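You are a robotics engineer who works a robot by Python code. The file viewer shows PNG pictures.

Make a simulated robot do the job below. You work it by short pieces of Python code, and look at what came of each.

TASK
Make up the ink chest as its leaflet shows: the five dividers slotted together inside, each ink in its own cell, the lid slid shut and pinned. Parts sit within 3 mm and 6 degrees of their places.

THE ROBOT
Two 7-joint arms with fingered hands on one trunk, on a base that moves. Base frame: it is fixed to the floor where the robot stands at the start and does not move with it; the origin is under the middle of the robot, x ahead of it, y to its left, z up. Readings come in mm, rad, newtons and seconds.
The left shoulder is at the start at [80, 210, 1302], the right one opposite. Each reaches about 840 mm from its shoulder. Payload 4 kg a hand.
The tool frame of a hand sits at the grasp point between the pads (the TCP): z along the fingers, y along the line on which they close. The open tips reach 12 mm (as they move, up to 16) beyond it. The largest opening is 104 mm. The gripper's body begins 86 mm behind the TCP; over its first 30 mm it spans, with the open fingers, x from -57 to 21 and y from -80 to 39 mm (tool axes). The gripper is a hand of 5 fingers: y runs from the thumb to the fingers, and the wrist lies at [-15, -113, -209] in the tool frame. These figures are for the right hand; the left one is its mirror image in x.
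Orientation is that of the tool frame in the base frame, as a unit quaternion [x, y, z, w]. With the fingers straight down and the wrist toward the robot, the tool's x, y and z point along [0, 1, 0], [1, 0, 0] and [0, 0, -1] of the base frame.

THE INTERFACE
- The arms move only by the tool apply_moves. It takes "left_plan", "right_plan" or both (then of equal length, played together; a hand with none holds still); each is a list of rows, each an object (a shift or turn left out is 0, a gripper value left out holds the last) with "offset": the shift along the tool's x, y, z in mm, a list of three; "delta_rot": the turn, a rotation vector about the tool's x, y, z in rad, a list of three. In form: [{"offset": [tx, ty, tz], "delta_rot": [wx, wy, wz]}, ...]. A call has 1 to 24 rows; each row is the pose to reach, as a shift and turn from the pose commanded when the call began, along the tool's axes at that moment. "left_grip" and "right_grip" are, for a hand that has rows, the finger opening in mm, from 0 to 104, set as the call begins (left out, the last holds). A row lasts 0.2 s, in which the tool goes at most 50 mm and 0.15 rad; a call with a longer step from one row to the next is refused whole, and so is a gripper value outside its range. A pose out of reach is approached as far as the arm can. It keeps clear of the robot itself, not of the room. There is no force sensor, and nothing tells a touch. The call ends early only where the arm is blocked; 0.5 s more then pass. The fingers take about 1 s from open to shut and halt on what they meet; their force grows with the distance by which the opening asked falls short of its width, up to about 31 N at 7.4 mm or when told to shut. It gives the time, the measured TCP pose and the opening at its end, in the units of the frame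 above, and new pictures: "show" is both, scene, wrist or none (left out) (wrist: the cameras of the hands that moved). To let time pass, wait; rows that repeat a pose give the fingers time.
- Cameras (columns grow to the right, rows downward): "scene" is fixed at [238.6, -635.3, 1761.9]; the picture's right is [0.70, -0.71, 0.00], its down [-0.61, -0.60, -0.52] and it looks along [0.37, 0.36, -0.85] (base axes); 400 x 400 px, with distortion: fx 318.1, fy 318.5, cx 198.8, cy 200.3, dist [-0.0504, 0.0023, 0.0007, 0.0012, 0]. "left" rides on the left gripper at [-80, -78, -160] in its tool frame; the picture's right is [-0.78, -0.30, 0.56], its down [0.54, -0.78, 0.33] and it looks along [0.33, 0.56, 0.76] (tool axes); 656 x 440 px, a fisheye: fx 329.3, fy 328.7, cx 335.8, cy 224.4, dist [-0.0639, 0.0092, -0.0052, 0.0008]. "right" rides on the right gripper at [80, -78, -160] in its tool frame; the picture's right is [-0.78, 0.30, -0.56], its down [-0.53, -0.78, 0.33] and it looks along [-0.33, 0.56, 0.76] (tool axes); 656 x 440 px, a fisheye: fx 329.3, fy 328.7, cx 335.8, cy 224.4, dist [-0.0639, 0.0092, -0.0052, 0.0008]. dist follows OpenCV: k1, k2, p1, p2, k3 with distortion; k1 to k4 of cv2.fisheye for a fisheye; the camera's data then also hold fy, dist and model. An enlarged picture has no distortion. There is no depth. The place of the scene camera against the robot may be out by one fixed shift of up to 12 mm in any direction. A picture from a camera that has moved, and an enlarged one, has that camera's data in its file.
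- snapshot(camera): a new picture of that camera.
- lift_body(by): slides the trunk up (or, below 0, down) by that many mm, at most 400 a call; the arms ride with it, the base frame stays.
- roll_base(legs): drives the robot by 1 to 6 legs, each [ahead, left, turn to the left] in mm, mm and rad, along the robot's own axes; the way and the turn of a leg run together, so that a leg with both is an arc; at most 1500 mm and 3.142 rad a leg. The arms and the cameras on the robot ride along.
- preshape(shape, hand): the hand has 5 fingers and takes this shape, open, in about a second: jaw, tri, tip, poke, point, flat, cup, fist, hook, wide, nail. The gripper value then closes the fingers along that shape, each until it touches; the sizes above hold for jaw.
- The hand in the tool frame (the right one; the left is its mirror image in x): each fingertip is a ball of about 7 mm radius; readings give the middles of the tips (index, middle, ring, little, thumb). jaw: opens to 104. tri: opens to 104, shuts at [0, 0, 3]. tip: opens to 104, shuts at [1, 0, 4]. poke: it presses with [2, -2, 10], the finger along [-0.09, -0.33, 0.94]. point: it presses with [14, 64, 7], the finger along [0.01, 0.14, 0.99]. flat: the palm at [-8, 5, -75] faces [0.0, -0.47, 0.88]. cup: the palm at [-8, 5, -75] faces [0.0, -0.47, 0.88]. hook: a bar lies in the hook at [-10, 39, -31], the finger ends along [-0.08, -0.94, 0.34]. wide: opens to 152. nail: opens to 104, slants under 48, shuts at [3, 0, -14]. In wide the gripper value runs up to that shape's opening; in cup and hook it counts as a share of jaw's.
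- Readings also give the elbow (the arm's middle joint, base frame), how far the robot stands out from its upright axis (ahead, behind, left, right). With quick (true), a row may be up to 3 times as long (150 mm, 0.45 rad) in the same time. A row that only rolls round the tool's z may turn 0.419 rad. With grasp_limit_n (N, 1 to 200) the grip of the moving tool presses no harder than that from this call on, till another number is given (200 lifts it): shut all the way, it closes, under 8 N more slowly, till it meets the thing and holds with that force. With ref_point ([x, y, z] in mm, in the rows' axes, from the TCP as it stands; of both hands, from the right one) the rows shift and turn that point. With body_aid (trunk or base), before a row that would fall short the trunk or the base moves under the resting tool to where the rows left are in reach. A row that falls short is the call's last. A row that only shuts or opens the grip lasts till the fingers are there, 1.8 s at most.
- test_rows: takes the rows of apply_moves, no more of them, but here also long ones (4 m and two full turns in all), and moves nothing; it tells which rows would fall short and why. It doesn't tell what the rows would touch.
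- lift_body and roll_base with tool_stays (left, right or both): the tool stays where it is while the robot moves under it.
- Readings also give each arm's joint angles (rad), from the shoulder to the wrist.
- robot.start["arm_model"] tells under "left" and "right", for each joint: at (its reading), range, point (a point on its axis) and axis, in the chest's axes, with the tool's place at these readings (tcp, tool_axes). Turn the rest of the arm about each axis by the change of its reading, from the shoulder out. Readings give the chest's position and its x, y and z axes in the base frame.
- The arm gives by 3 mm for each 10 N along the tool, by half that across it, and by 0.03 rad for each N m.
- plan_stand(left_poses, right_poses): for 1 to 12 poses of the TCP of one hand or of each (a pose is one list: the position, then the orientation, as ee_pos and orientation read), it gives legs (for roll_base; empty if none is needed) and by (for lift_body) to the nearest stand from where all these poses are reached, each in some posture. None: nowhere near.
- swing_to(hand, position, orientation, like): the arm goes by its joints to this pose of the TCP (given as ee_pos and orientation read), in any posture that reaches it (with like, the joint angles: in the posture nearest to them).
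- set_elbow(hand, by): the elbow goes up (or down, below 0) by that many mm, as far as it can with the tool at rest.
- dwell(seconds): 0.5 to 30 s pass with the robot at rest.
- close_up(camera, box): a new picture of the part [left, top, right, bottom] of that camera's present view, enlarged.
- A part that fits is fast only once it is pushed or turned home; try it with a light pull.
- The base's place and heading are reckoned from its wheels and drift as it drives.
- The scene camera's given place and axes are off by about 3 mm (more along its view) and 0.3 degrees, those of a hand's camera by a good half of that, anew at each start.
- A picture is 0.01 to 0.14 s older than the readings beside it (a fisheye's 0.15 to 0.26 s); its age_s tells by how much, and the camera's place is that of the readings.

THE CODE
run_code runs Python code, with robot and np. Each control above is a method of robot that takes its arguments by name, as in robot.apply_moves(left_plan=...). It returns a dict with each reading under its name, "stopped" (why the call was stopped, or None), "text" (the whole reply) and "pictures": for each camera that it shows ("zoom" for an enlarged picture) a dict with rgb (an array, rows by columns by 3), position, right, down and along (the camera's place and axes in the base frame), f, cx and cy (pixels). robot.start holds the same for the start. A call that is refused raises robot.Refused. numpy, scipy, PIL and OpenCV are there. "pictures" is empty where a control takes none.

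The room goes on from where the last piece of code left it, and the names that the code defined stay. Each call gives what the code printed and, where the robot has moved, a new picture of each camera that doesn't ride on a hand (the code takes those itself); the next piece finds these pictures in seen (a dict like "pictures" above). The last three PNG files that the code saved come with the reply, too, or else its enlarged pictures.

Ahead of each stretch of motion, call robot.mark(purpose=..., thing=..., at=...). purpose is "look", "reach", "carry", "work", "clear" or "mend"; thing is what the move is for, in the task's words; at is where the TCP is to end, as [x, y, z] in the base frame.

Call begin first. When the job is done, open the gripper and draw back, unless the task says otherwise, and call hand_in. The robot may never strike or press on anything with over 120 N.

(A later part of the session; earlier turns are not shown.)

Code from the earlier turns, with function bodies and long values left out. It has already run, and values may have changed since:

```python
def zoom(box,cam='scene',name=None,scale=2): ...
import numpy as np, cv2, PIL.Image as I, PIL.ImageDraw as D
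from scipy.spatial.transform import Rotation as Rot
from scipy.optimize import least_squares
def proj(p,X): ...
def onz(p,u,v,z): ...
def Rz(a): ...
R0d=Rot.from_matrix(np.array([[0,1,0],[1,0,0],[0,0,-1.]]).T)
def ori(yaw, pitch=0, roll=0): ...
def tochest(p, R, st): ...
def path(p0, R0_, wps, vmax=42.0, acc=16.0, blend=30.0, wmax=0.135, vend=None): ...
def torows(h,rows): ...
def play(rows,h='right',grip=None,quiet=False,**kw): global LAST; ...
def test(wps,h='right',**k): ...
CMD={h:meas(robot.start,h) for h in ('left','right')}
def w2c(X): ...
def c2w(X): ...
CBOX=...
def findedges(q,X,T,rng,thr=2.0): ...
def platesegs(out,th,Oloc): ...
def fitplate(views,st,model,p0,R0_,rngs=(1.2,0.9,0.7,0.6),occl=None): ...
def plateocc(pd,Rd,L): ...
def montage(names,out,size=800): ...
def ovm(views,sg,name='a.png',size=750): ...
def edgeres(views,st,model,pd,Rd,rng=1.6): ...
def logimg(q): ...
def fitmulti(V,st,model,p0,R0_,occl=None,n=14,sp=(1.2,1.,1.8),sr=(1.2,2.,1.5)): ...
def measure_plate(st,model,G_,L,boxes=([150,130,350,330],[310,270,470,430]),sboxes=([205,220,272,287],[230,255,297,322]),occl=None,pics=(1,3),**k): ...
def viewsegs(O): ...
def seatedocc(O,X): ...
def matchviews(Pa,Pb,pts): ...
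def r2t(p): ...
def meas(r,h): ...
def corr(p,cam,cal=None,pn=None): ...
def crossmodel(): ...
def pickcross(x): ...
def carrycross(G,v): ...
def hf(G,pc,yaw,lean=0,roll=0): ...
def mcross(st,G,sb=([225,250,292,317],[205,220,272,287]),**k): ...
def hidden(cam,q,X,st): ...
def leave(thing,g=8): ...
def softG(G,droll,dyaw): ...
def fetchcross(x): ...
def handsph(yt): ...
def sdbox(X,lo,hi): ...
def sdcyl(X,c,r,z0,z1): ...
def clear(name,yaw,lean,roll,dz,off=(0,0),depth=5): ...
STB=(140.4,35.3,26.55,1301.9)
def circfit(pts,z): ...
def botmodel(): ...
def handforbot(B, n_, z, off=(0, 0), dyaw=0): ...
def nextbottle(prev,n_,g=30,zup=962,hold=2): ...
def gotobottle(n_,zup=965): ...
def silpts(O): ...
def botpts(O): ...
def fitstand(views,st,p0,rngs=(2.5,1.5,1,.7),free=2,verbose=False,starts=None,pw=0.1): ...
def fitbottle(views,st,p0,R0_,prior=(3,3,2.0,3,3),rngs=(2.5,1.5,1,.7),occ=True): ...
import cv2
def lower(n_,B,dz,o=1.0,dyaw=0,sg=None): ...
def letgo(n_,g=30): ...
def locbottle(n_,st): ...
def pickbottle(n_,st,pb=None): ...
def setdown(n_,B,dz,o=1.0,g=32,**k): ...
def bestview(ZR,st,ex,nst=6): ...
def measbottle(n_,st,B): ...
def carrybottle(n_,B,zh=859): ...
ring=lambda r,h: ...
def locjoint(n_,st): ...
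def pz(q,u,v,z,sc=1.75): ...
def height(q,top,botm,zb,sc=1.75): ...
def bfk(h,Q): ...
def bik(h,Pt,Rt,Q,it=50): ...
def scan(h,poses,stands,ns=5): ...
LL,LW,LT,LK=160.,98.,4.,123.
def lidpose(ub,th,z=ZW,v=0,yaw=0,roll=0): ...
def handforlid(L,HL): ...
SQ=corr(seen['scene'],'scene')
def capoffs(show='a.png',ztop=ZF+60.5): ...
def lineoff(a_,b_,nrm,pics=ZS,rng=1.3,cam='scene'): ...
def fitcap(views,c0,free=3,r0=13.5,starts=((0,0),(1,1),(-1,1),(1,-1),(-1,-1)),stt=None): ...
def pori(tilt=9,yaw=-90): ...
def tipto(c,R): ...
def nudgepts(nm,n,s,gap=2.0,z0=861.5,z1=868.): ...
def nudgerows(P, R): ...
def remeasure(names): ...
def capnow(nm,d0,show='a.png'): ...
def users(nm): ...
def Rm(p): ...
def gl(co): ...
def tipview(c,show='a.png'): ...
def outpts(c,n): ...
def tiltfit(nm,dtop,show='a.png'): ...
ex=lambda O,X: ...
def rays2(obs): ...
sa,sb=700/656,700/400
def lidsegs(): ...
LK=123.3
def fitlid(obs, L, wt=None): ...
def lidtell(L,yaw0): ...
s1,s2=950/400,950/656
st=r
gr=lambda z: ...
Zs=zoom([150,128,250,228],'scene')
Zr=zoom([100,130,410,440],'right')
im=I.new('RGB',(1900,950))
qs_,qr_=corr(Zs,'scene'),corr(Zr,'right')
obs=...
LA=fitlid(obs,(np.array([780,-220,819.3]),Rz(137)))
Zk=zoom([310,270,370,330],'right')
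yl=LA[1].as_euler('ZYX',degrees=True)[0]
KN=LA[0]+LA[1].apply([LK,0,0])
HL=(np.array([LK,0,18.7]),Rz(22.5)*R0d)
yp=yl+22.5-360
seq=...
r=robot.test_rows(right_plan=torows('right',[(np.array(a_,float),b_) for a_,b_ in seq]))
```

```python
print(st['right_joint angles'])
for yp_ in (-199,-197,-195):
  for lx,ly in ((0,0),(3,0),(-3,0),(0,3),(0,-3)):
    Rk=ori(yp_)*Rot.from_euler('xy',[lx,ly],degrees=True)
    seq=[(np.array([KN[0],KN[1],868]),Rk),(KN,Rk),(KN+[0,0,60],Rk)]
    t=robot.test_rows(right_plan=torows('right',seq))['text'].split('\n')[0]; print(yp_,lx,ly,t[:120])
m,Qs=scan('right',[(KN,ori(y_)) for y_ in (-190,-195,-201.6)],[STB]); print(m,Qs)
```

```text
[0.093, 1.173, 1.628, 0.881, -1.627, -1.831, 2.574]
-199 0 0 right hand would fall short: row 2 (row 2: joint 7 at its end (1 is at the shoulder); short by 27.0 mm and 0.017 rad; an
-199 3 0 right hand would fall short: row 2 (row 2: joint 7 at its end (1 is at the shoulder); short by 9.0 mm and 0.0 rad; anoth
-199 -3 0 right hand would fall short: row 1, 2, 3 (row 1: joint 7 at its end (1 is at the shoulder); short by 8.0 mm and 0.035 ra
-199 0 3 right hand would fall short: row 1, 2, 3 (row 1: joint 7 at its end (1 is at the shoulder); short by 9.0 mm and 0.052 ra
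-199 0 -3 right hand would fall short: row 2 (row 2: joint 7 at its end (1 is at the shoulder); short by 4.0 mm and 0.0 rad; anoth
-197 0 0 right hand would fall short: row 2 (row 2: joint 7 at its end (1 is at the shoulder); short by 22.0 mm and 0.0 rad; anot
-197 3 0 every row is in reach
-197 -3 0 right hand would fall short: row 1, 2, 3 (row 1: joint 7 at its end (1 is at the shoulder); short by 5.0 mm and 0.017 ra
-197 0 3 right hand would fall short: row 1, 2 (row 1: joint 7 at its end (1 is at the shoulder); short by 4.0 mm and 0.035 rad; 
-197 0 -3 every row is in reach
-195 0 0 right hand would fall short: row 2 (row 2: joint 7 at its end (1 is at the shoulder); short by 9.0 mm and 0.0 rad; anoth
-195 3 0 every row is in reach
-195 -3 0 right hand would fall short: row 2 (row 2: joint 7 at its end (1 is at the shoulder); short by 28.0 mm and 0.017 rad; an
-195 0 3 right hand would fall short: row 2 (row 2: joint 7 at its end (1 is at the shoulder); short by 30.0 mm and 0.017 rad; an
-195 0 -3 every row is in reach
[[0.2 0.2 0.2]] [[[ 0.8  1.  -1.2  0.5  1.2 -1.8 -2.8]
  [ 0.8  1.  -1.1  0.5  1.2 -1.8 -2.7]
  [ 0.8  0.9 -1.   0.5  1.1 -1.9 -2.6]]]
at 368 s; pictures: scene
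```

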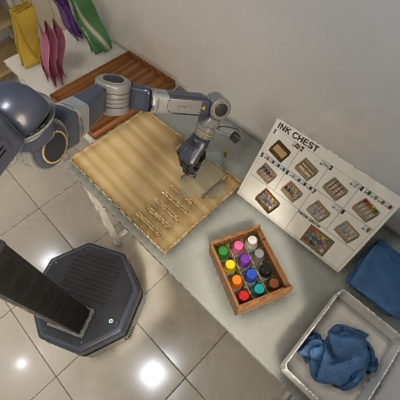

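```python
def ikfix(p,R,stand,q,j=2,val=None,it=60):
    Pt,Rt=tochest(p,R,stand); Rt=Rt if isinstance(Rt,np.ndarray) else Rt.as_matrix(); q=np.array(q,float); q[j]=val; idx=[i_ for i_ in range(7) if i_!=j]
    def res(x):
        qq=q.copy(); qq[idx]=x; p_,R_,_,_=bfk('right',qq[None]); return np.r_[(p_[0]-Pt)/200,Rot.from_matrix(Rt@R_[0].T).as_rotvec()]
    s_=least_squares(res,q[idx]); q[idx]=s_.x; return q,np.linalg.norm(s_.fun),bfk('right',q[None])[2][0,3,2]+stand[3]
qc=np.array(st['right_joint angles'])
for tz in (1180,1240,1302,1380):
    for j3 in (1.0,1.3,1.6,1.9,2.2,2.45):
        q_,e_,ez=ikfix(KN,ori(-201.6),STB[:3]+(tz,),qc,2,j3)
        if e_<1e-3: print(tz,np.round(q_,2).tolist(),'elbow z %.0f'%ez)
```

```text
1180 [0.17, 1.04, 1.0, 0.89, -0.85, -2.26, 3.08] elbow z 1020
1180 [0.11, 1.16, 1.3, 0.89, -1.17, -2.15, 3.0] elbow z 1056
1180 [0.1, 1.3, 1.6, 0.89, -1.49, -2.02, 2.96] elbow z 1101
1180 [0.12, 1.44, 1.9, 0.89, -1.79, -1.87, 2.97] elbow z 1148
1180 [0.19, 1.57, 2.2, 0.89, -2.08, -1.74, 3.02] elbow z 1192
1180 [0.27, 1.65, 2.45, 0.89, -2.32, -1.64, 3.09] elbow z 1221
1240 [0.22, 0.97, 1.0, 0.76, -0.77, -2.11, 3.15] elbow z 1063
1240 [0.17, 1.07, 1.3, 0.76, -1.08, -2.03, 3.07] elbow z 1093
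1240 [0.15, 1.19, 1.6, 0.76, -1.39, -1.92, 3.03] elbow z 1129
1240 [0.17, 1.31, 1.9, 0.76, -1.7, -1.8, 3.03] elbow z 1169
1240 [0.23, 1.42, 2.2, 0.76, -2.01, -1.68, 3.06] elbow z 1206
1240 [0.3, 1.49, 2.45, 0.76, -2.26, -1.59, 3.12] elbow z 1232
1302 [0.3, 0.94, 1.0, 0.54, -0.74, -1.93, 3.22] elbow z 1118
1302 [0.27, 1.01, 1.3, 0.54, -1.04, -1.87, 3.17] elbow z 1139
1302 [0.26, 1.09, 1.6, 0.54, -1.34, -1.8, 3.13] elbow z 1165
1302 [0.27, 1.17, 1.9, 0.54, -1.65, -1.71, 3.13] elbow z 1193
1302 [0.31, 1.25, 2.2, 0.54, -1.96, -1.63, 3.15] elbow z 1220
1302 [0.37, 1.3, 2.45, 0.54, -2.23, -1.57, 3.18] elbow z 1239
at 368 s; pictures: none, as the robot has not moved
```

```python
HL=(np.array([LK,0,18.7]),Rz(-22.5)*R0d); yp=yl-22.5; print(yp)
p0,R0_=CMD['right']
pre=[([680,-180,925],ori(-150)),([680,-170,930],ori(-80)),([685,-160,930],ori(0)),([690,-145,920],ori(70)),([KN[0],KN[1],868],ori(yp))]
seq=pre+[(KN,ori(yp)),(KN+[0,0,90],ori(yp)),([650,-190,965],ori(60)),([640,-320,975],ori(5)),([690,-500,975],ori(-40))]+[handforlid(L_,HL) for L_ in (lidpose(60,15,915),lidpose(80,15,878),lidpose(60,10),lidpose(45,5),lidpose(30,1),lidpose(0,0),lidpose(-77,0))]
for n_seq in (len(pre),len(seq)):
    try: print(robot.test_rows(right_plan=torows('right',[(np.array(a_,float),b_) for a_,b_ in seq[:n_seq]]))['text'].split('\n')[0])
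    except Exception as e: print(e)
print(test(pre,blend=[30,30,30,30],wmax=0.148,vend=6).split('\n')[0],len(path(p0,R0_,pre,blend=[30,30,30,30],wmax=0.148,vend=6)))
```

```text
113.3864244533917
right hand would fall short: row 3, 4, 5 (row 3: joint 7 at its end (1 is at the shoulder); short by 5.0 mm and 2.566 rad; another posture of the arm reaches the last pose; with body_aid the robot looks for a place from which the rows are in reach)
right hand would fall short: row 3, 4, 5, 6, 7, 8, 9, 10 (row 3: joint 7 at its end (1 is at the shoulder); short by 5.0 mm and 2.566 rad; another posture of the arm reaches the last pose; with body_aid the robot looks for a place from which the rows are in reach)
right hand would fall short: row 12, 13, 14, 15, 16, 17, 18, 19 (row 12: joint 7 at its end (1 is at the shoulder); short by 1.0 mm and 2.426 rad; another posture of the arm reaches the last pose; with body_aid the robot looks for a place from which the rows are in reach) 38
at 368 s; pictures: scene
```

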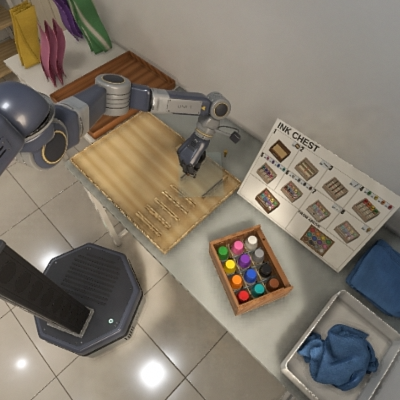

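```python
_torows=globals().get('_torows',torows)
def torows(h,rows):
    out=_torows(h,rows); prev=np.zeros(3)
    for r_ in out:
        v=np.array(r_['delta_rot'],float); n=np.linalg.norm(v)
        if n>1e-6:
            c=[v*(1+k_*2*np.pi/n) for k_ in (-2,-1,0,1)]; v=min(c,key=lambda x:np.linalg.norm(x-prev))
        r_['delta_rot']=v.tolist(); prev=v
    return out
for n_seq in (len(pre),len(seq)):
    try: print(robot.test_rows(right_plan=torows('right',[(np.array(a_,float),b_) for a_,b_ in seq[:n_seq]]))['text'].split('\n')[0])
    except Exception as e: print(e)
print(test(pre,blend=[30,30,30,30],wmax=0.148,vend=6).split('\n')[0])
```

```text
every row is in reach
every row is in reach
every row is in reach
at 368 s; pictures: scene
```

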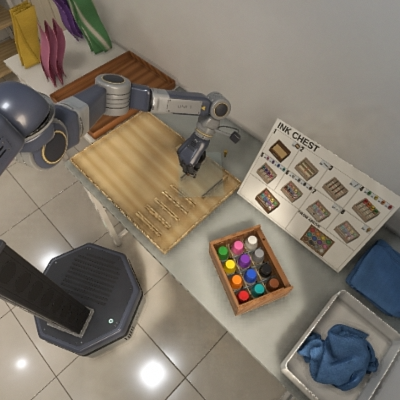

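```python
rows=path(p0,R0_,pre,blend=[30,30,30,30],wmax=0.148,vend=6)
robot.mark(purpose='mend',thing='lid, slipped out of the grip',at=KN.tolist())
r=play(rows[:19],grip=32,grasp_limit_n=14)
if not r['stopped']: st=play(rows[19:])
print(st['right_joint angles'],st['right_elbow'],st['right_fingertips'])
Zs=zoom([150,128,250,228],'scene'); Zr=zoom([60,100,400,440],'right')
ovm([('scene',Zs),('right',Zr)],[LA[0]+LA[1].apply(s_) for s_ in lidsegs()],'a.png',900)
uv=proj(SQ,KN[None]).ravel(); ZK2=[zoom([275,265,325,315],'right'),zoom([uv[0]-11,uv[1]-11,uv[0]+11,uv[1]+11])]
ovm([('right',ZK2[0]),('scene',ZK2[1])],[LA[0]+LA[1].apply(s_) for s_ in lidsegs()],'k.png',700)
```

```text
t 372.4 right pos [ 684.4 -163.3  932. ] err [1.4 0.6 2.1] rot err(mrad) [-1.7 -1.  -0.2] gap 31.5 stopped None
t 376.7 right pos [ 697.1 -135.5  867.9] err [ 0.3  0.6 -0.1] rot err(mrad) [ 0.4 -2.   2.7] gap 31.5 stopped None
[0.569, 0.658, 0.291, 0.958, 0.333, -2.011, -2.203] [472.5, -131.5, 1051.9] [[8.6, 22.8, 3.3], [-9.4, 24.0, 3.1], [-25.5, -7.6, -54.9], [-35.8, -7.4, -62.5], [0.6, -24.4, 3.0]]
at 377 s; pictures: scene, a.png, k.png
```

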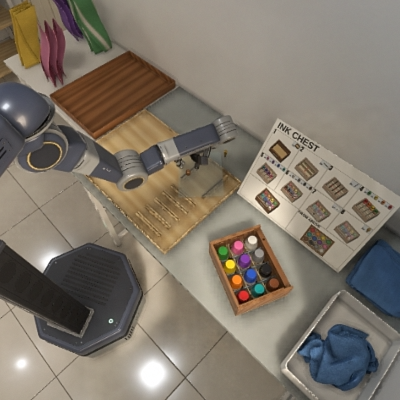

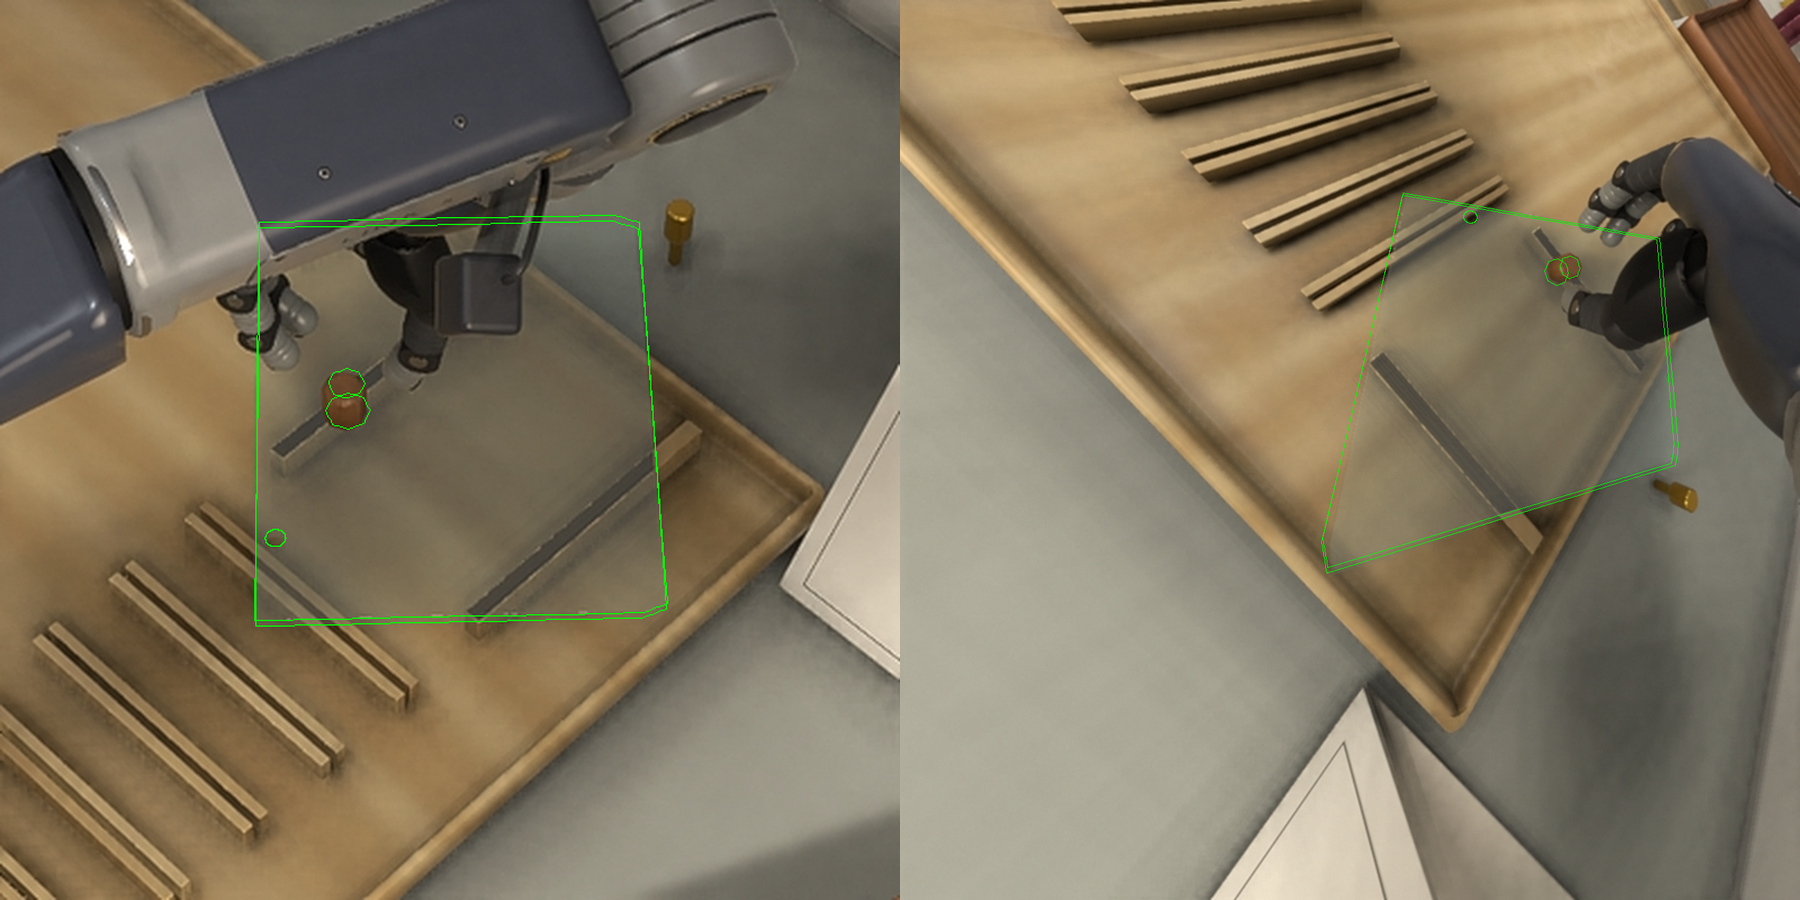

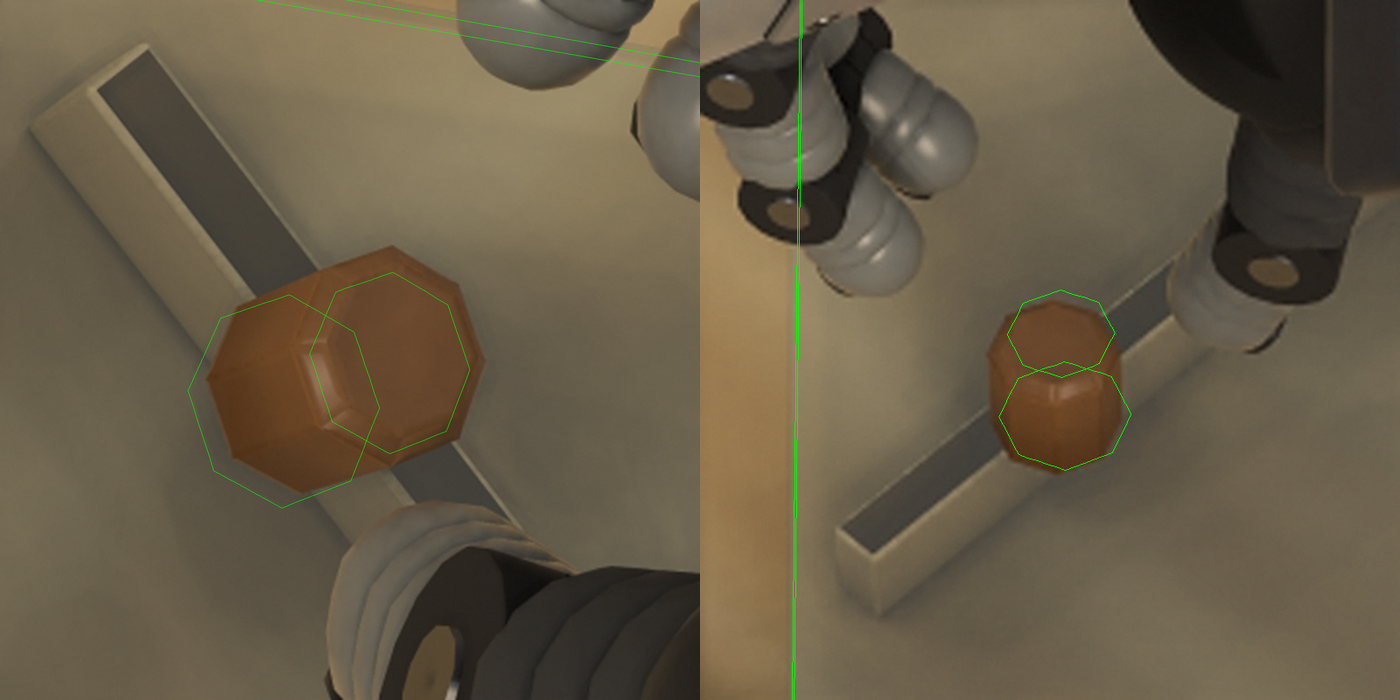

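```python
X,e_=rays2([(corr(ZK2[0],'right'),400/sa,356/sa),(corr(ZK2[1],'scene'),355/sb,346/sb)]); print(X,e_,onz(corr(ZK2[0],'right'),400/sa,356/sa,842.3),onz(corr(ZK2[1],'scene'),355/sb,346/sb,842.3))
kx=0.5*(onz(corr(ZK2[0],'right'),400/sa,356/sa,842.3)+onz(corr(ZK2[1],'scene'),355/sb,346/sb,842.3))
Rk=ori(yp); t=np.r_[kx[:2]-[0.2,0.6],838.3]-Rk.apply([0,0.6,0]); print(t)
rows=[(np.r_[t[:2],z_],Rk) for z_ in (861,851,843,839.5,838.3)]
tt=robot.test_rows(right_plan=torows('right',rows+[(t+[0,0,z_],Rk) for z_ in (5,15,30,50)]))['text'].split('\n')[0]; print(tt)
if 'every row' in tt:
    st=play(rows); print(st['right_fingertips'],st['right_joint angles'])
    ZG=[zoom([265,240,365,340],'right'),zoom([uv[0]-13,uv[1]-13,uv[0]+13,uv[1]+13])]
    im=I.new('RGB',(1400,700))
    for i_,z in enumerate(ZG): im.paste(I.fromarray(z['rgb']).resize((700,700),I.LANCZOS),(700*i_,0))
    im.save('k.png')
```

```text
[ 698.2 -132.5  837.8] [0.8440601642622068, 0.8440601642622533] [ 697.3 -134.1  842.3] [ 695.8 -136.   842.3]
[ 696.6 -136.2  838.3]
every row is in reach
t 378.0 right pos [ 697.2 -135.4  838.2] err [ 0.6  0.8 -0.1] rot err(mrad) [2.  0.4 0.7] gap 31.5 stopped None
[[8.6, 22.8, 3.3], [-9.4, 24.0, 3.1], [-25.5, -7.6, -54.9], [-35.8, -7.4, -62.5], [0.6, -24.4, 3.0]] [0.585, 0.654, 0.283, 0.86, 0.325, -1.925, -2.243]
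at 378 s; pictures: scene, k.png
```

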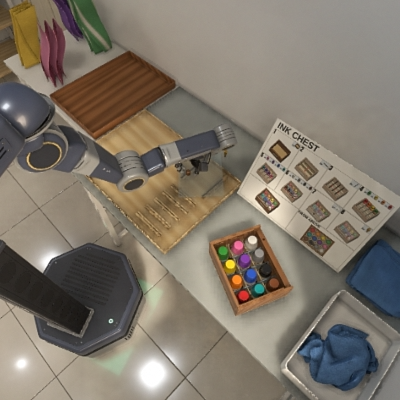

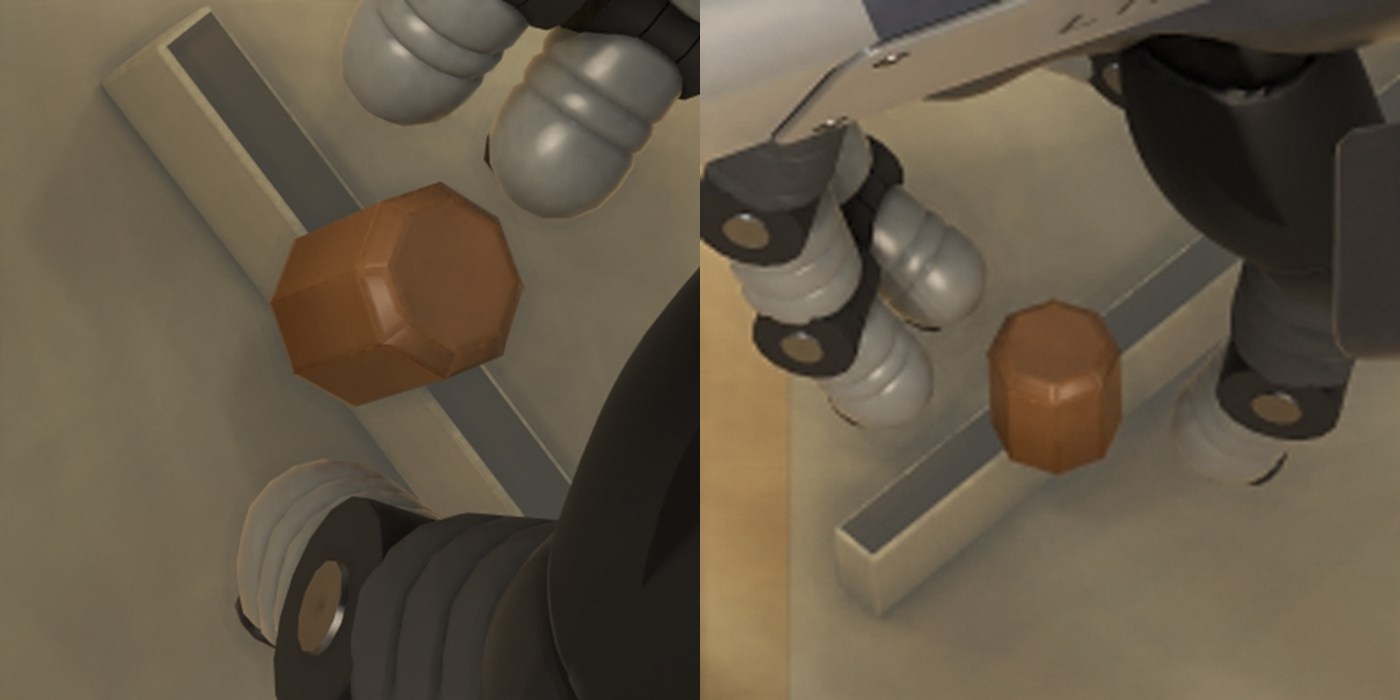

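```python
st=play([CMD['right']],'right',0,grasp_limit_n=14); print(st['right_fingertips'])
ZG=[zoom([265,240,365,340],'right'),zoom([uv[0]-13,uv[1]-13,uv[0]+13,uv[1]+13])]
im=I.new('RGB',(1400,700))
for i_,z in enumerate(ZG): im.paste(I.fromarray(z['rgb']).resize((700,700),I.LANCZOS),(700*i_,0))
im.save('k.png')
Zs=zoom([150,128,250,228],'scene'); Zr=zoom([60,100,400,440],'right')
ovm([('scene',Zs),('right',Zr)],[LA[0]+LA[1].apply(s_) for s_ in lidsegs()],'a.png',800)
```

```text
t 379.3 right pos [ 697.1 -135.6  838.2] err [ 0.5  0.6 -0.1] rot err(mrad) [ 4.3 -1.1 -1.2] gap 12.0 stopped None
[[9.3, 11.0, 4.4], [-9.1, 10.0, 3.2], [-24.3, -6.5, -57.3], [-35.8, -8.0, -64.4], [-0.2, -15.8, 3.1]]
at 379 s; pictures: scene, k.png, a.png
```

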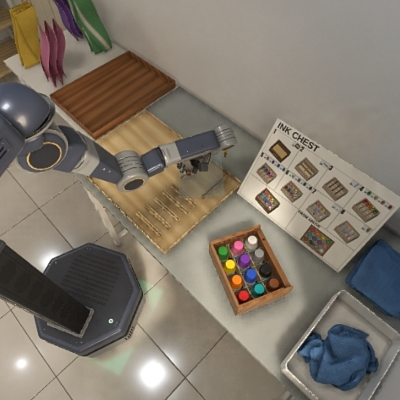

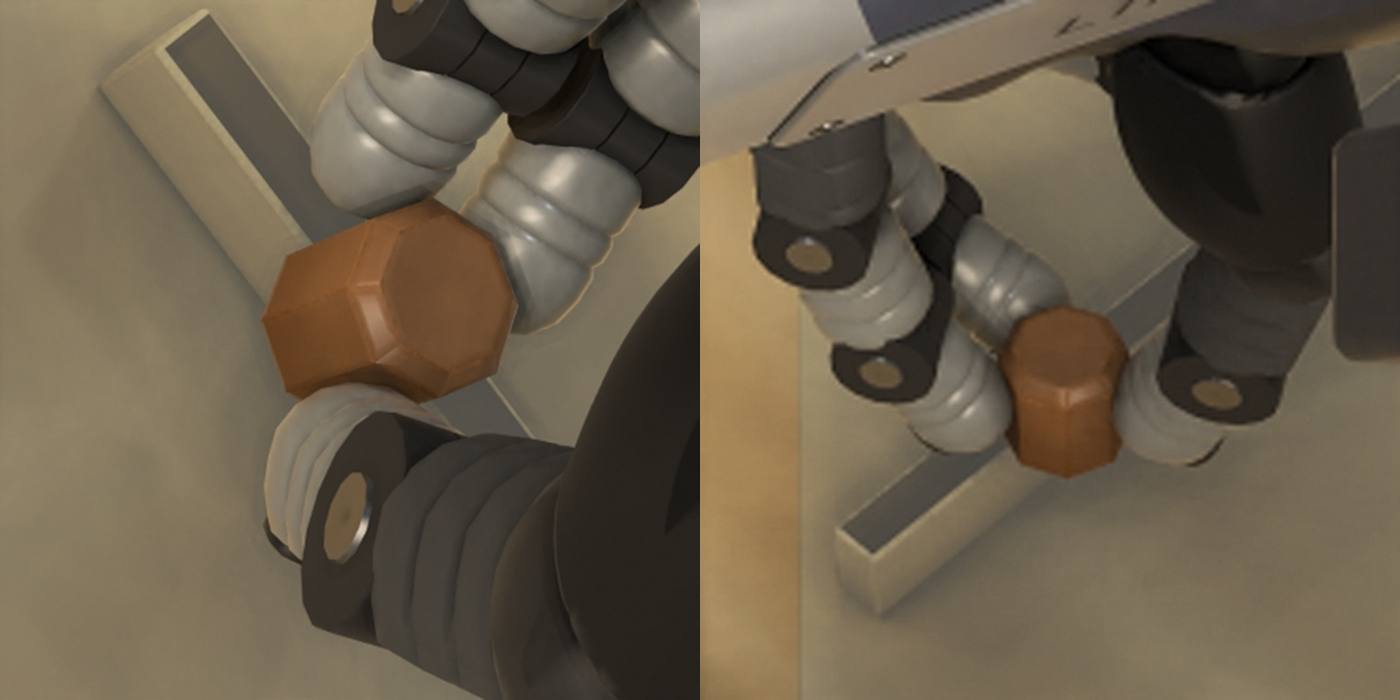

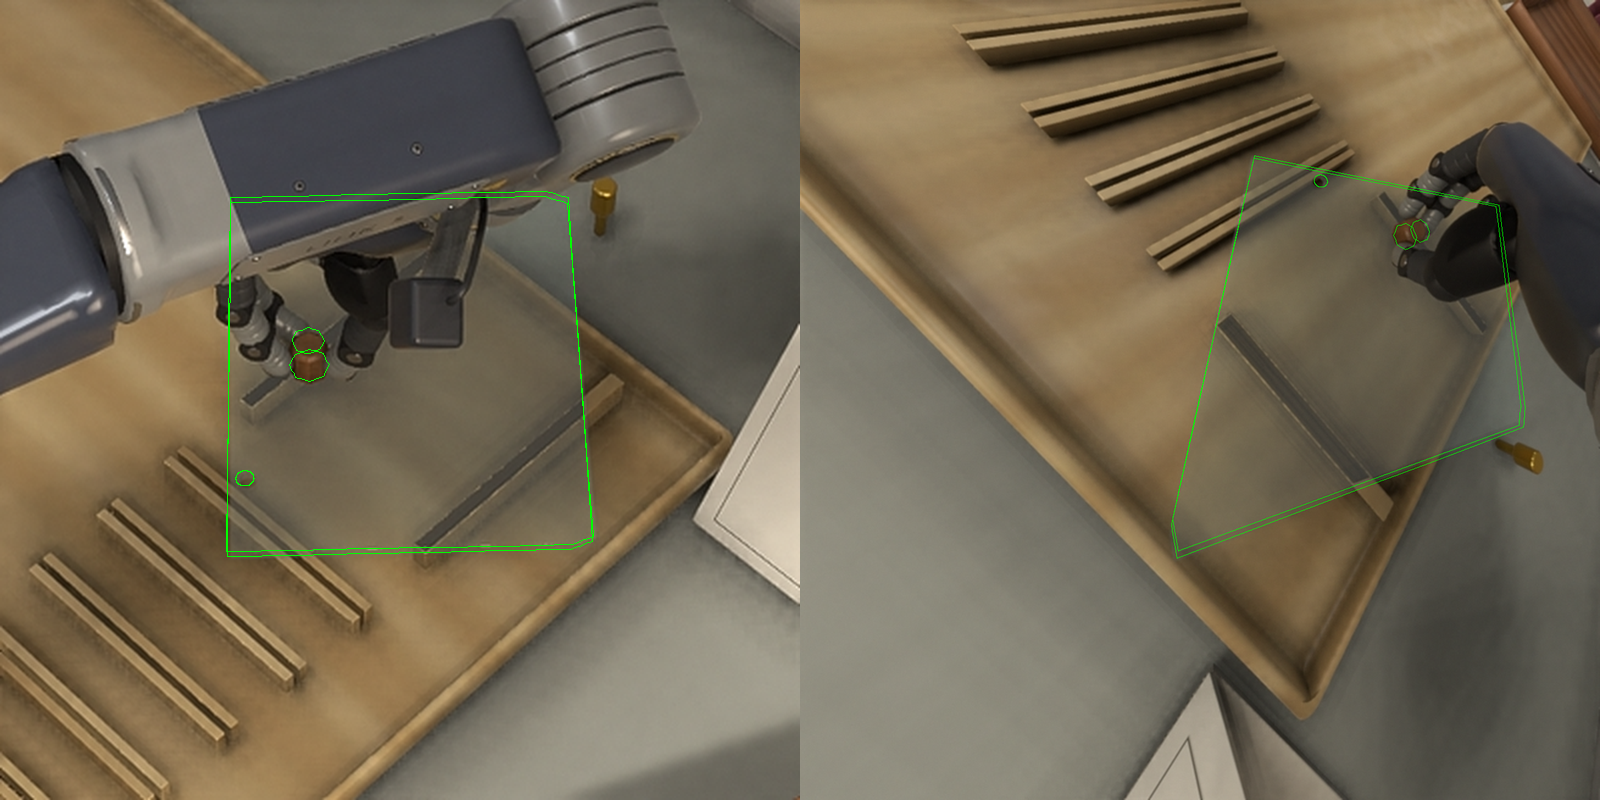

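```python
p0,R0_=CMD['right']
robot.mark(purpose='carry',thing='lid',at=c2w(np.array([194,0,921.])).tolist())
st=play([(p0+[0,0,z_],R0_) for z_ in (3,9,17,25)]); print(st['right_fingertips'])
Zs=zoom([150,128,250,228],'scene'); Zr=zoom([60,100,400,440],'right'); za=zoom([265,240,365,340],'right')
LB=(LA[0]+[0,0,25],LA[1])
ovm([('scene',Zs),('right',Zr)],[LB[0]+LB[1].apply(s_) for s_ in lidsegs()],'a.png',950)
r=robot.dwell(seconds=1.0); print(r['right_fingertips'],r['right_finger_gap']); st=r
zc=zoom([265,240,365,340],'right'); Zr2=zoom([60,100,400,440],'right')
im=I.new('RGB',(1968,656)); im.paste(I.fromarray(zc['rgb']),(1312,0))
for i_,(x_,y_) in enumerate([(za,zc),(Zr,Zr2)]): im.paste(I.fromarray(np.clip(128+8*(cv2.GaussianBlur(gr(y_)-gr(x_),(0,0),1.2)),0,255).astype(np.uint8)),(656*i_,0))
im.save('d.png')
```

```text
t 380.6 right pos [ 696.9 -134.5  862. ] err [ 0.3  1.7 -1.3] rot err(mrad) [ 5.9  1.2 -1.2] gap 9.5 stopped None
[[9.3, 11.0, 4.4], [-9.7, 9.1, 2.8], [-25.0, -5.7, -64.9], [-35.3, -6.0, -70.6], [-1.1, -13.6, 3.0]]
[[9.3, 11.0, 4.4], [-9.7, 9.1, 2.8], [-25.3, -4.1, -66.1], [-36.1, -6.7, -71.0], [-1.1, -13.6, 3.0]] 9.4
at 382 s; pictures: scene, a.png, d.png
```

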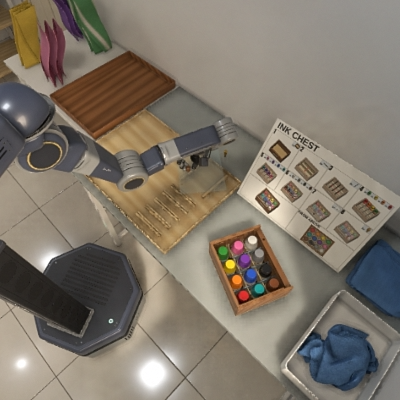

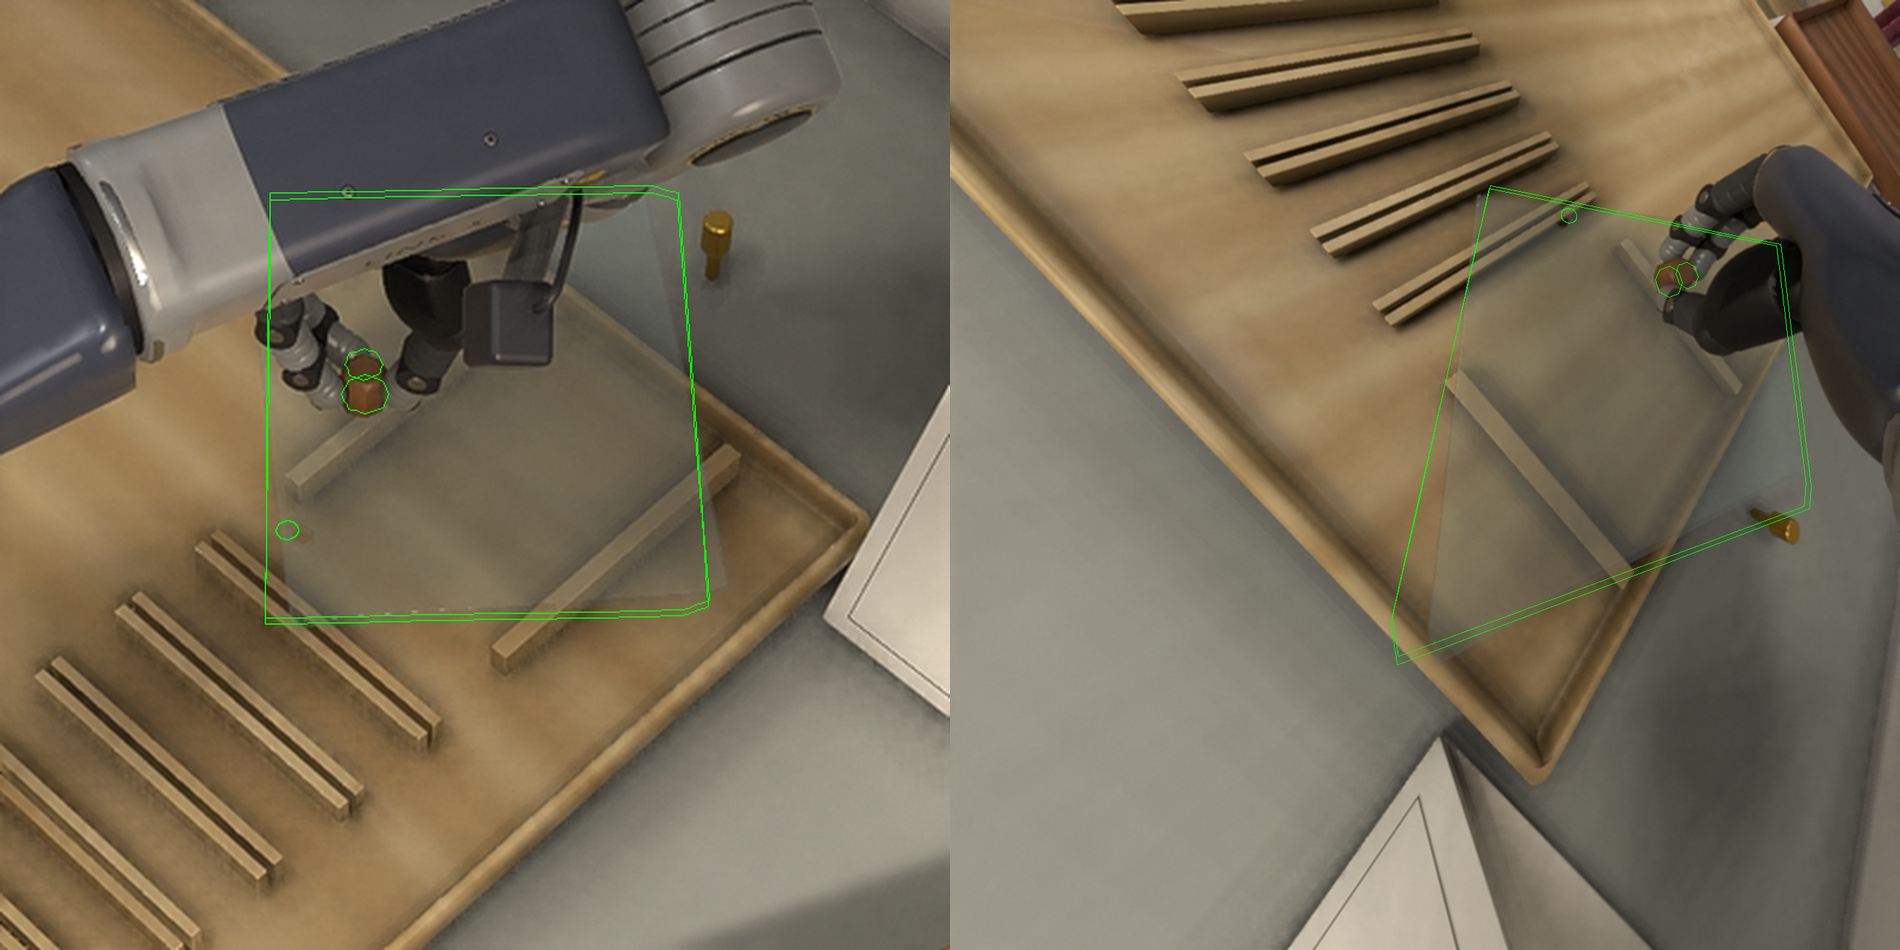

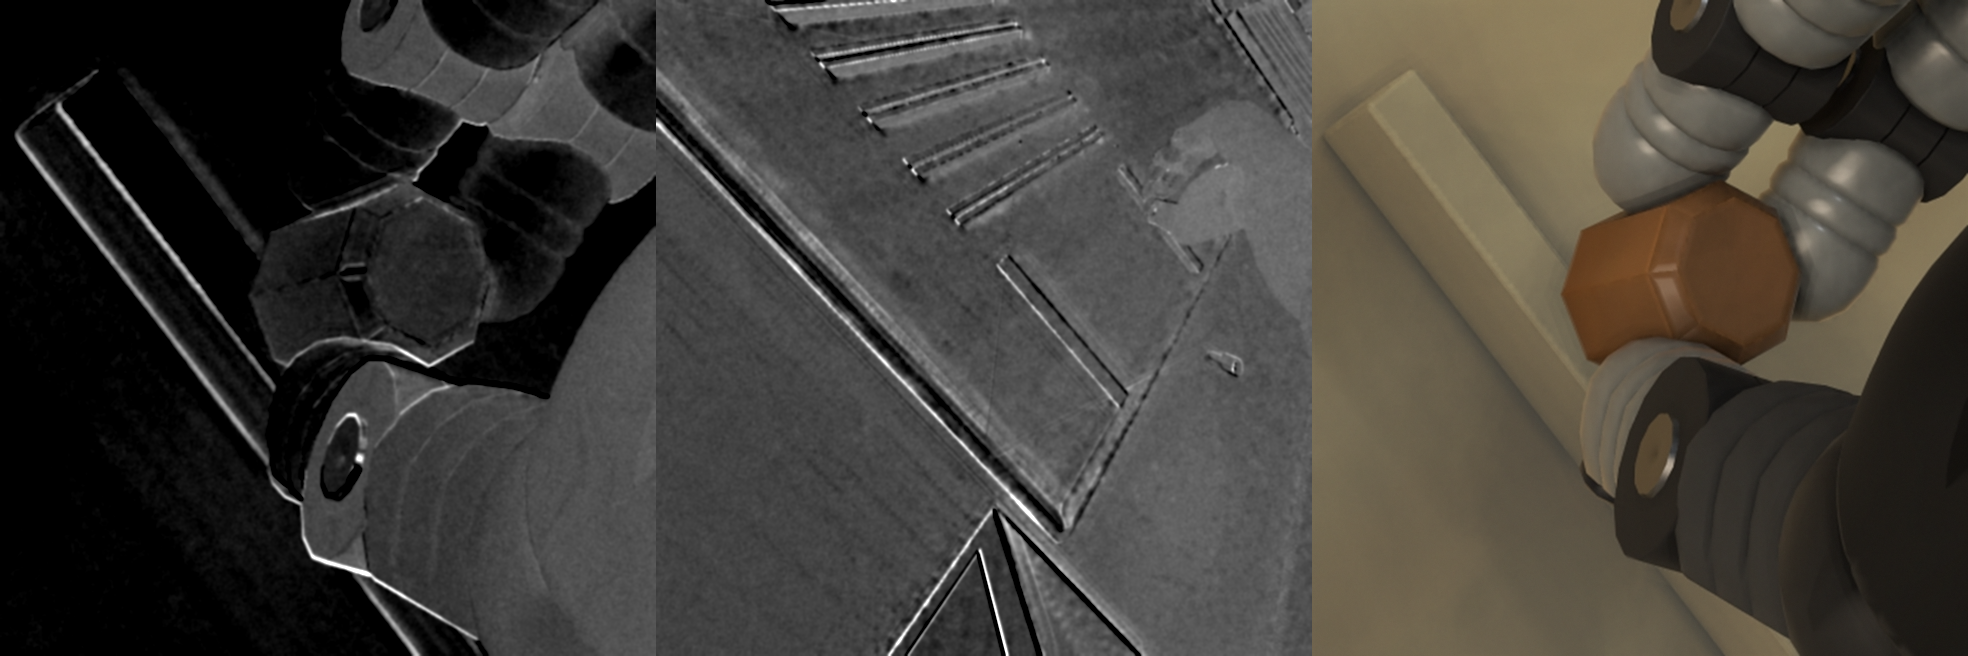

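```python
from scipy.ndimage import map_coordinates, gaussian_filter1d
LOUT=np.array([[0,-94],[0,94],[10,98],[160,98],[160,-98],[10,-98],[0,-94.]])
def lidedges(q,L,rng,st_,cam,seg=12.,occ=None):
    """silhouette edge samples of the clear plate: (model point, image point, image normal, mm per px, strength)"""
    img=np.log(q['rgb'].astype(float)+12); O=L[1].inv().apply(q['position']-L[0]); out=[]; H,W=img.shape[:2]
    for a_,b_ in zip(LOUT[:-1],LOUT[1:]):
        ln=np.linalg.norm(b_-a_); t_=(b_-a_)/ln; no=np.array([-t_[1],t_[0]]); no*=np.sign(no@(0.5*(a_+b_)-[80,0]))
        zz=0. if no@(O[:2]-a_)>0 else LT
        for s_ in np.arange(seg/2,ln-seg/2+1.3,seg*0.75) if ln>seg else [ln/2]:
            hl=min(seg,ln-2)/2; M=np.r_[a_+t_*s_,zz]; X=L[0]+L[1].apply(np.array([M-np.r_[t_,0]*hl,M,M+np.r_[t_,0]*hl]))
            if (X[1]-q['position'])@q['along']<20: continue
            if cam=='right' and hidden(cam,q,X,st_).any(): continue
            if occ is not None and occ(q['position'],X).any(): continue
            uv=proj(q,X); d_=uv[2]-uv[0]; n=np.array([-d_[1],d_[0]])/np.linalg.norm(d_); mmpx=((X[1]-q['position'])@q['along'])/q['f']
            if n@(proj(q,(X[1]+L[1].apply(np.r_[no,0]))[None])[0]-uv[1])<0: n=-n
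            k_=np.arange(-rng/mmpx-4,rng/mmpx+4.01,0.5); G=uv[0]+np.linspace(0,1,24)[:,None,None]*d_+k_[None,:,None]*n
            if G.min()<1 or G[...,0].max()>W-2 or G[...,1].max()>H-2: continue
            pr=np.stack([map_coordinates(img[...,c_],[G[...,1],G[...,0]],order=1) for c_ in range(3)],-1)
            g=np.median(gaussian_filter1d(pr,2.0,axis=1,order=1),0); m_=np.linalg.norm(g,axis=1); m_[:8]=0; m_[-8:]=0
            i_=int(m_.argmax()); snr=m_[i_]/(np.median(np.linalg.norm(g,axis=1))+2e-4)
            if snr>2.2 and 8<i_<len(k_)-9: out.append((M,uv[1]+n*k_[i_],n,mmpx,min(snr,6)/6))
    return out
def refinelid(views,L,st_,rngs=(4,2.5,1.6,1.2),prior=(3,3,3,3,3,3),occ=None,knob=None,quiet=False):
    qs=[(c_,corr(z,c_)) for c_,z in views]; K0=L[0]+L[1].apply([LK,0,12])
    def ps(x): R_=Rot.from_rotvec(x[3:]/57.3)*L[1]; return K0+x[:3]-R_.apply([LK,0,12]),R_
    x=np.zeros(6)
    for rng in rngs:
        E=[lidedges(q,ps(x),rng,st_,c_,occ=occ) for c_,q in qs]
        def res(x,det=False):
            p_,R_=ps(x); out=[]
            for (c_,q),e_ in zip(qs,E):
                if not e_: out.append(np.zeros(0)); continue
                M,uv,n,mm,w_=[np.array(v_) for v_ in zip(*e_)]; out.append(((proj(q,p_+R_.apply(M))-uv)*n).sum(1)*mm*(1 if det else w_))
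            return out if det else np.r_[np.concatenate(out)/0.35,x/np.array(prior)]
        x=least_squares(res,x,loss='cauchy',f_scale=1.2).x
    if not quiet: print('lid fit',np.round(x,1),[(len(r_),round(float(np.median(np.abs(r_))),2)) for r_ in res(x,True) if len(r_)])
    return ps(x)
qs_,qr_=corr(Zs,'scene'),corr(Zr,'right')
obs=[(qs_,s1,(160,98,0),291,624),(qs_,s1,(0,94,2),727,585),(qs_,s1,(152.2,60.3,2),305,536),(qs_,s1,(LK,0,23),364,366),(qr_,s2,(160,98,4),528,198),(qr_,s2,(0,94,4),482,662),(qr_,s2,(0,-94,4),848,478),(qr_,s2,(LK,0,23),735,276)]
LB=fitlid(obs,LB); lidtell(LB,yl)
LB=refinelid([('scene',Zs),('right',Zr)],LB,st); lidtell(LB,yl)
print([np.round(LB[0]+LB[1].apply(c_),1) for c_ in [(0,94,0),(0,-94,0),(160,98,0),(160,-98,0)]])
ovm([('scene',Zs),('right',Zr)],[LB[0]+LB[1].apply(s_) for s_ in lidsegs()],'a.png',950)
```

```text
res mm [0.7 2.5 1.2 1.4 0.4 1.1 0.1 1.1]
yaw 5.2 tilt(front up) 5.0 roll 0.9 knob [ 696.6 -136.9  857.5] in hand [ 0.8 -0.1 13.7]
lid fit [-0.1  0.3 -0.5 -0.   0.1  0.9] [(35, 0.28), (35, 0.19)]
yaw 6.1 tilt(front up) 5.0 roll 1.0 knob [ 696.5 -136.7  857. ] in hand [ 0.7  0.1 14.2]
[array([ 734.5, -286. ,  835.8]), array([ 850.1, -137.7,  832.7]), array([ 606.5, -191. ,  850. ]), array([727. , -36.4, 846.6])]
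at 382 s; pictures: a.png
```

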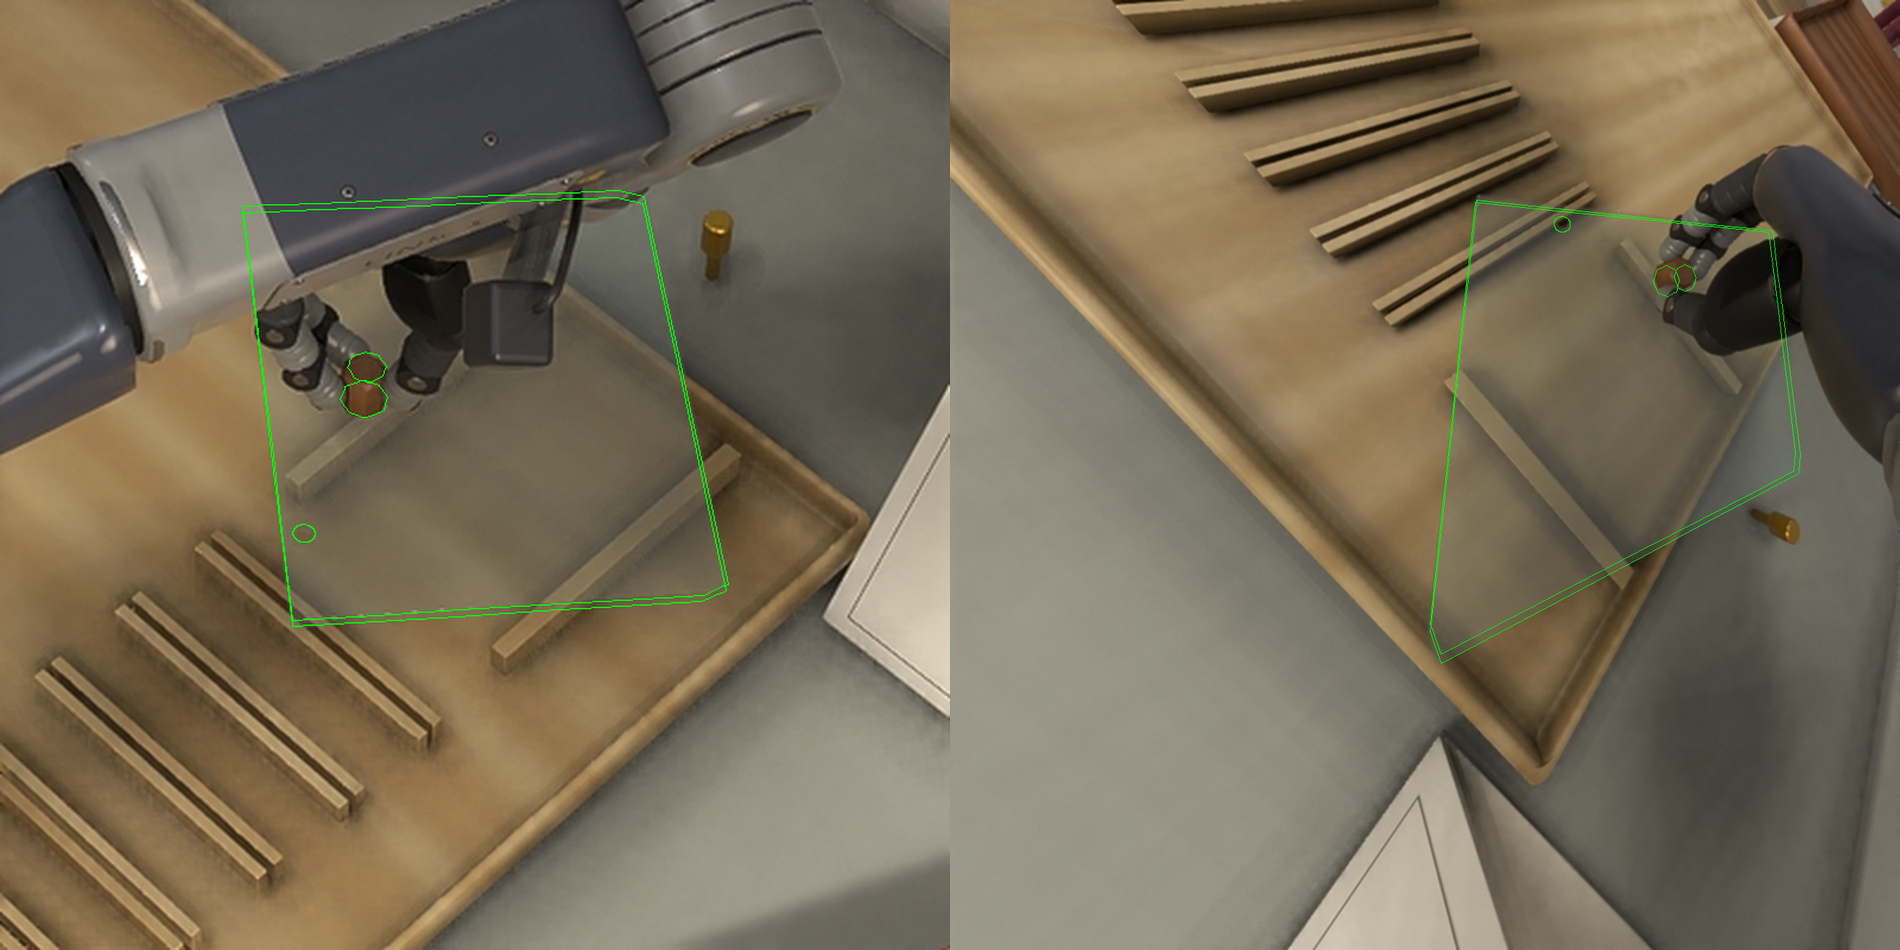

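```python
def handinlid(L): p_,R_=CMD['right']; return (L[1].inv().apply(p_-L[0]),L[1].inv()*R_)
def lidof(p_,R_,HL): RL=R_*HL[1].inv(); return p_-RL.apply(HL[0]),RL
LPTS=np.concatenate([np.c_[a_+np.linspace(0,1,12)[:,None]*(b_-a_),np.full(12,z_)] for a_,b_ in zip(LOUT[:-1],LOUT[1:]) for z_ in (0,LT)])
def lidclear(L):
    X=L[0]+L[1].apply(LPTS); lf=np.hypot(np.maximum((765+0.572*(X[:,2]-803)-X[:,0])*0.868,0),np.maximum(X[:,1]+308,0)).min()
    pin=np.hypot(np.hypot(X[:,0]-863,X[:,1]+165.5)-6,np.maximum(X[:,2]-836,0)).min(); ch=min(sdbox(w2c(X),lo,hi).min() for lo,hi in CBOX)
    return lf,pin,ch
HL=handinlid(LB); p0,R0_=CMD['right']
hov=handforlid(lidpose(76,14,893),HL)
wl=[(p0+[0,0,62],R0_),([660,-190,962],ori(62)),([645,-320,975],ori(8)),([690,-500,980],Rot.from_rotvec(0.5*(hov[1]*ori(-53).inv()).as_rotvec())*ori(-38)),(hov[0]+[-8,5,25],hov[1]),hov]
kw_=dict(blend=[25,45,45,40,15],vmax=36,acc=10,wmax=0.135,vend=5)
rowsL=path(p0,R0_,wl,**kw_); print(len(rowsL)); print(np.round([lidclear(lidof(*r_,HL)) for r_ in rowsL]).T)
print(test(wl,**kw_).split('\n')[0]); print(hov[0],hov[1].apply([0,0,1]))
zl=zoom([230,110,400,280]); sg=[np.array([[765,-308,803],[916,-308,1067],[916,-719,1067],[765,-719,803],[765,-308,803.]])]
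ovm([('scene',zl),('right',Zr)],sg,'a.png',800)
```

```text
29
[[ 52.  58.  69.  78.  82.  78.  68.  53.  52.  64.  82.  92.  94.  89.  88.  93.  99. 105. 108. 111. 116. 121. 106.  87.  68.  49.  32.  22.  18.]
 [ 22.  31.  54.  63.  74.  89. 107. 123. 135. 142. 147. 156. 169. 188. 211. 234. 250. 261. 260. 257. 260. 270. 286. 307. 330. 348. 353. 352. 351.]
 [179. 179. 177. 162. 146. 130. 118. 108. 100.  95.  90.  87.  81.  66.  56.  56.  58.  59.  59.  59.  58.  57.  55.  51.  43.  36.  25.  12.   8.]]
every row is in reach
[ 741.  -603.3  940.7] [ 0.1 -0.1 -1. ]
at 382 s; pictures: scene, a.png
```

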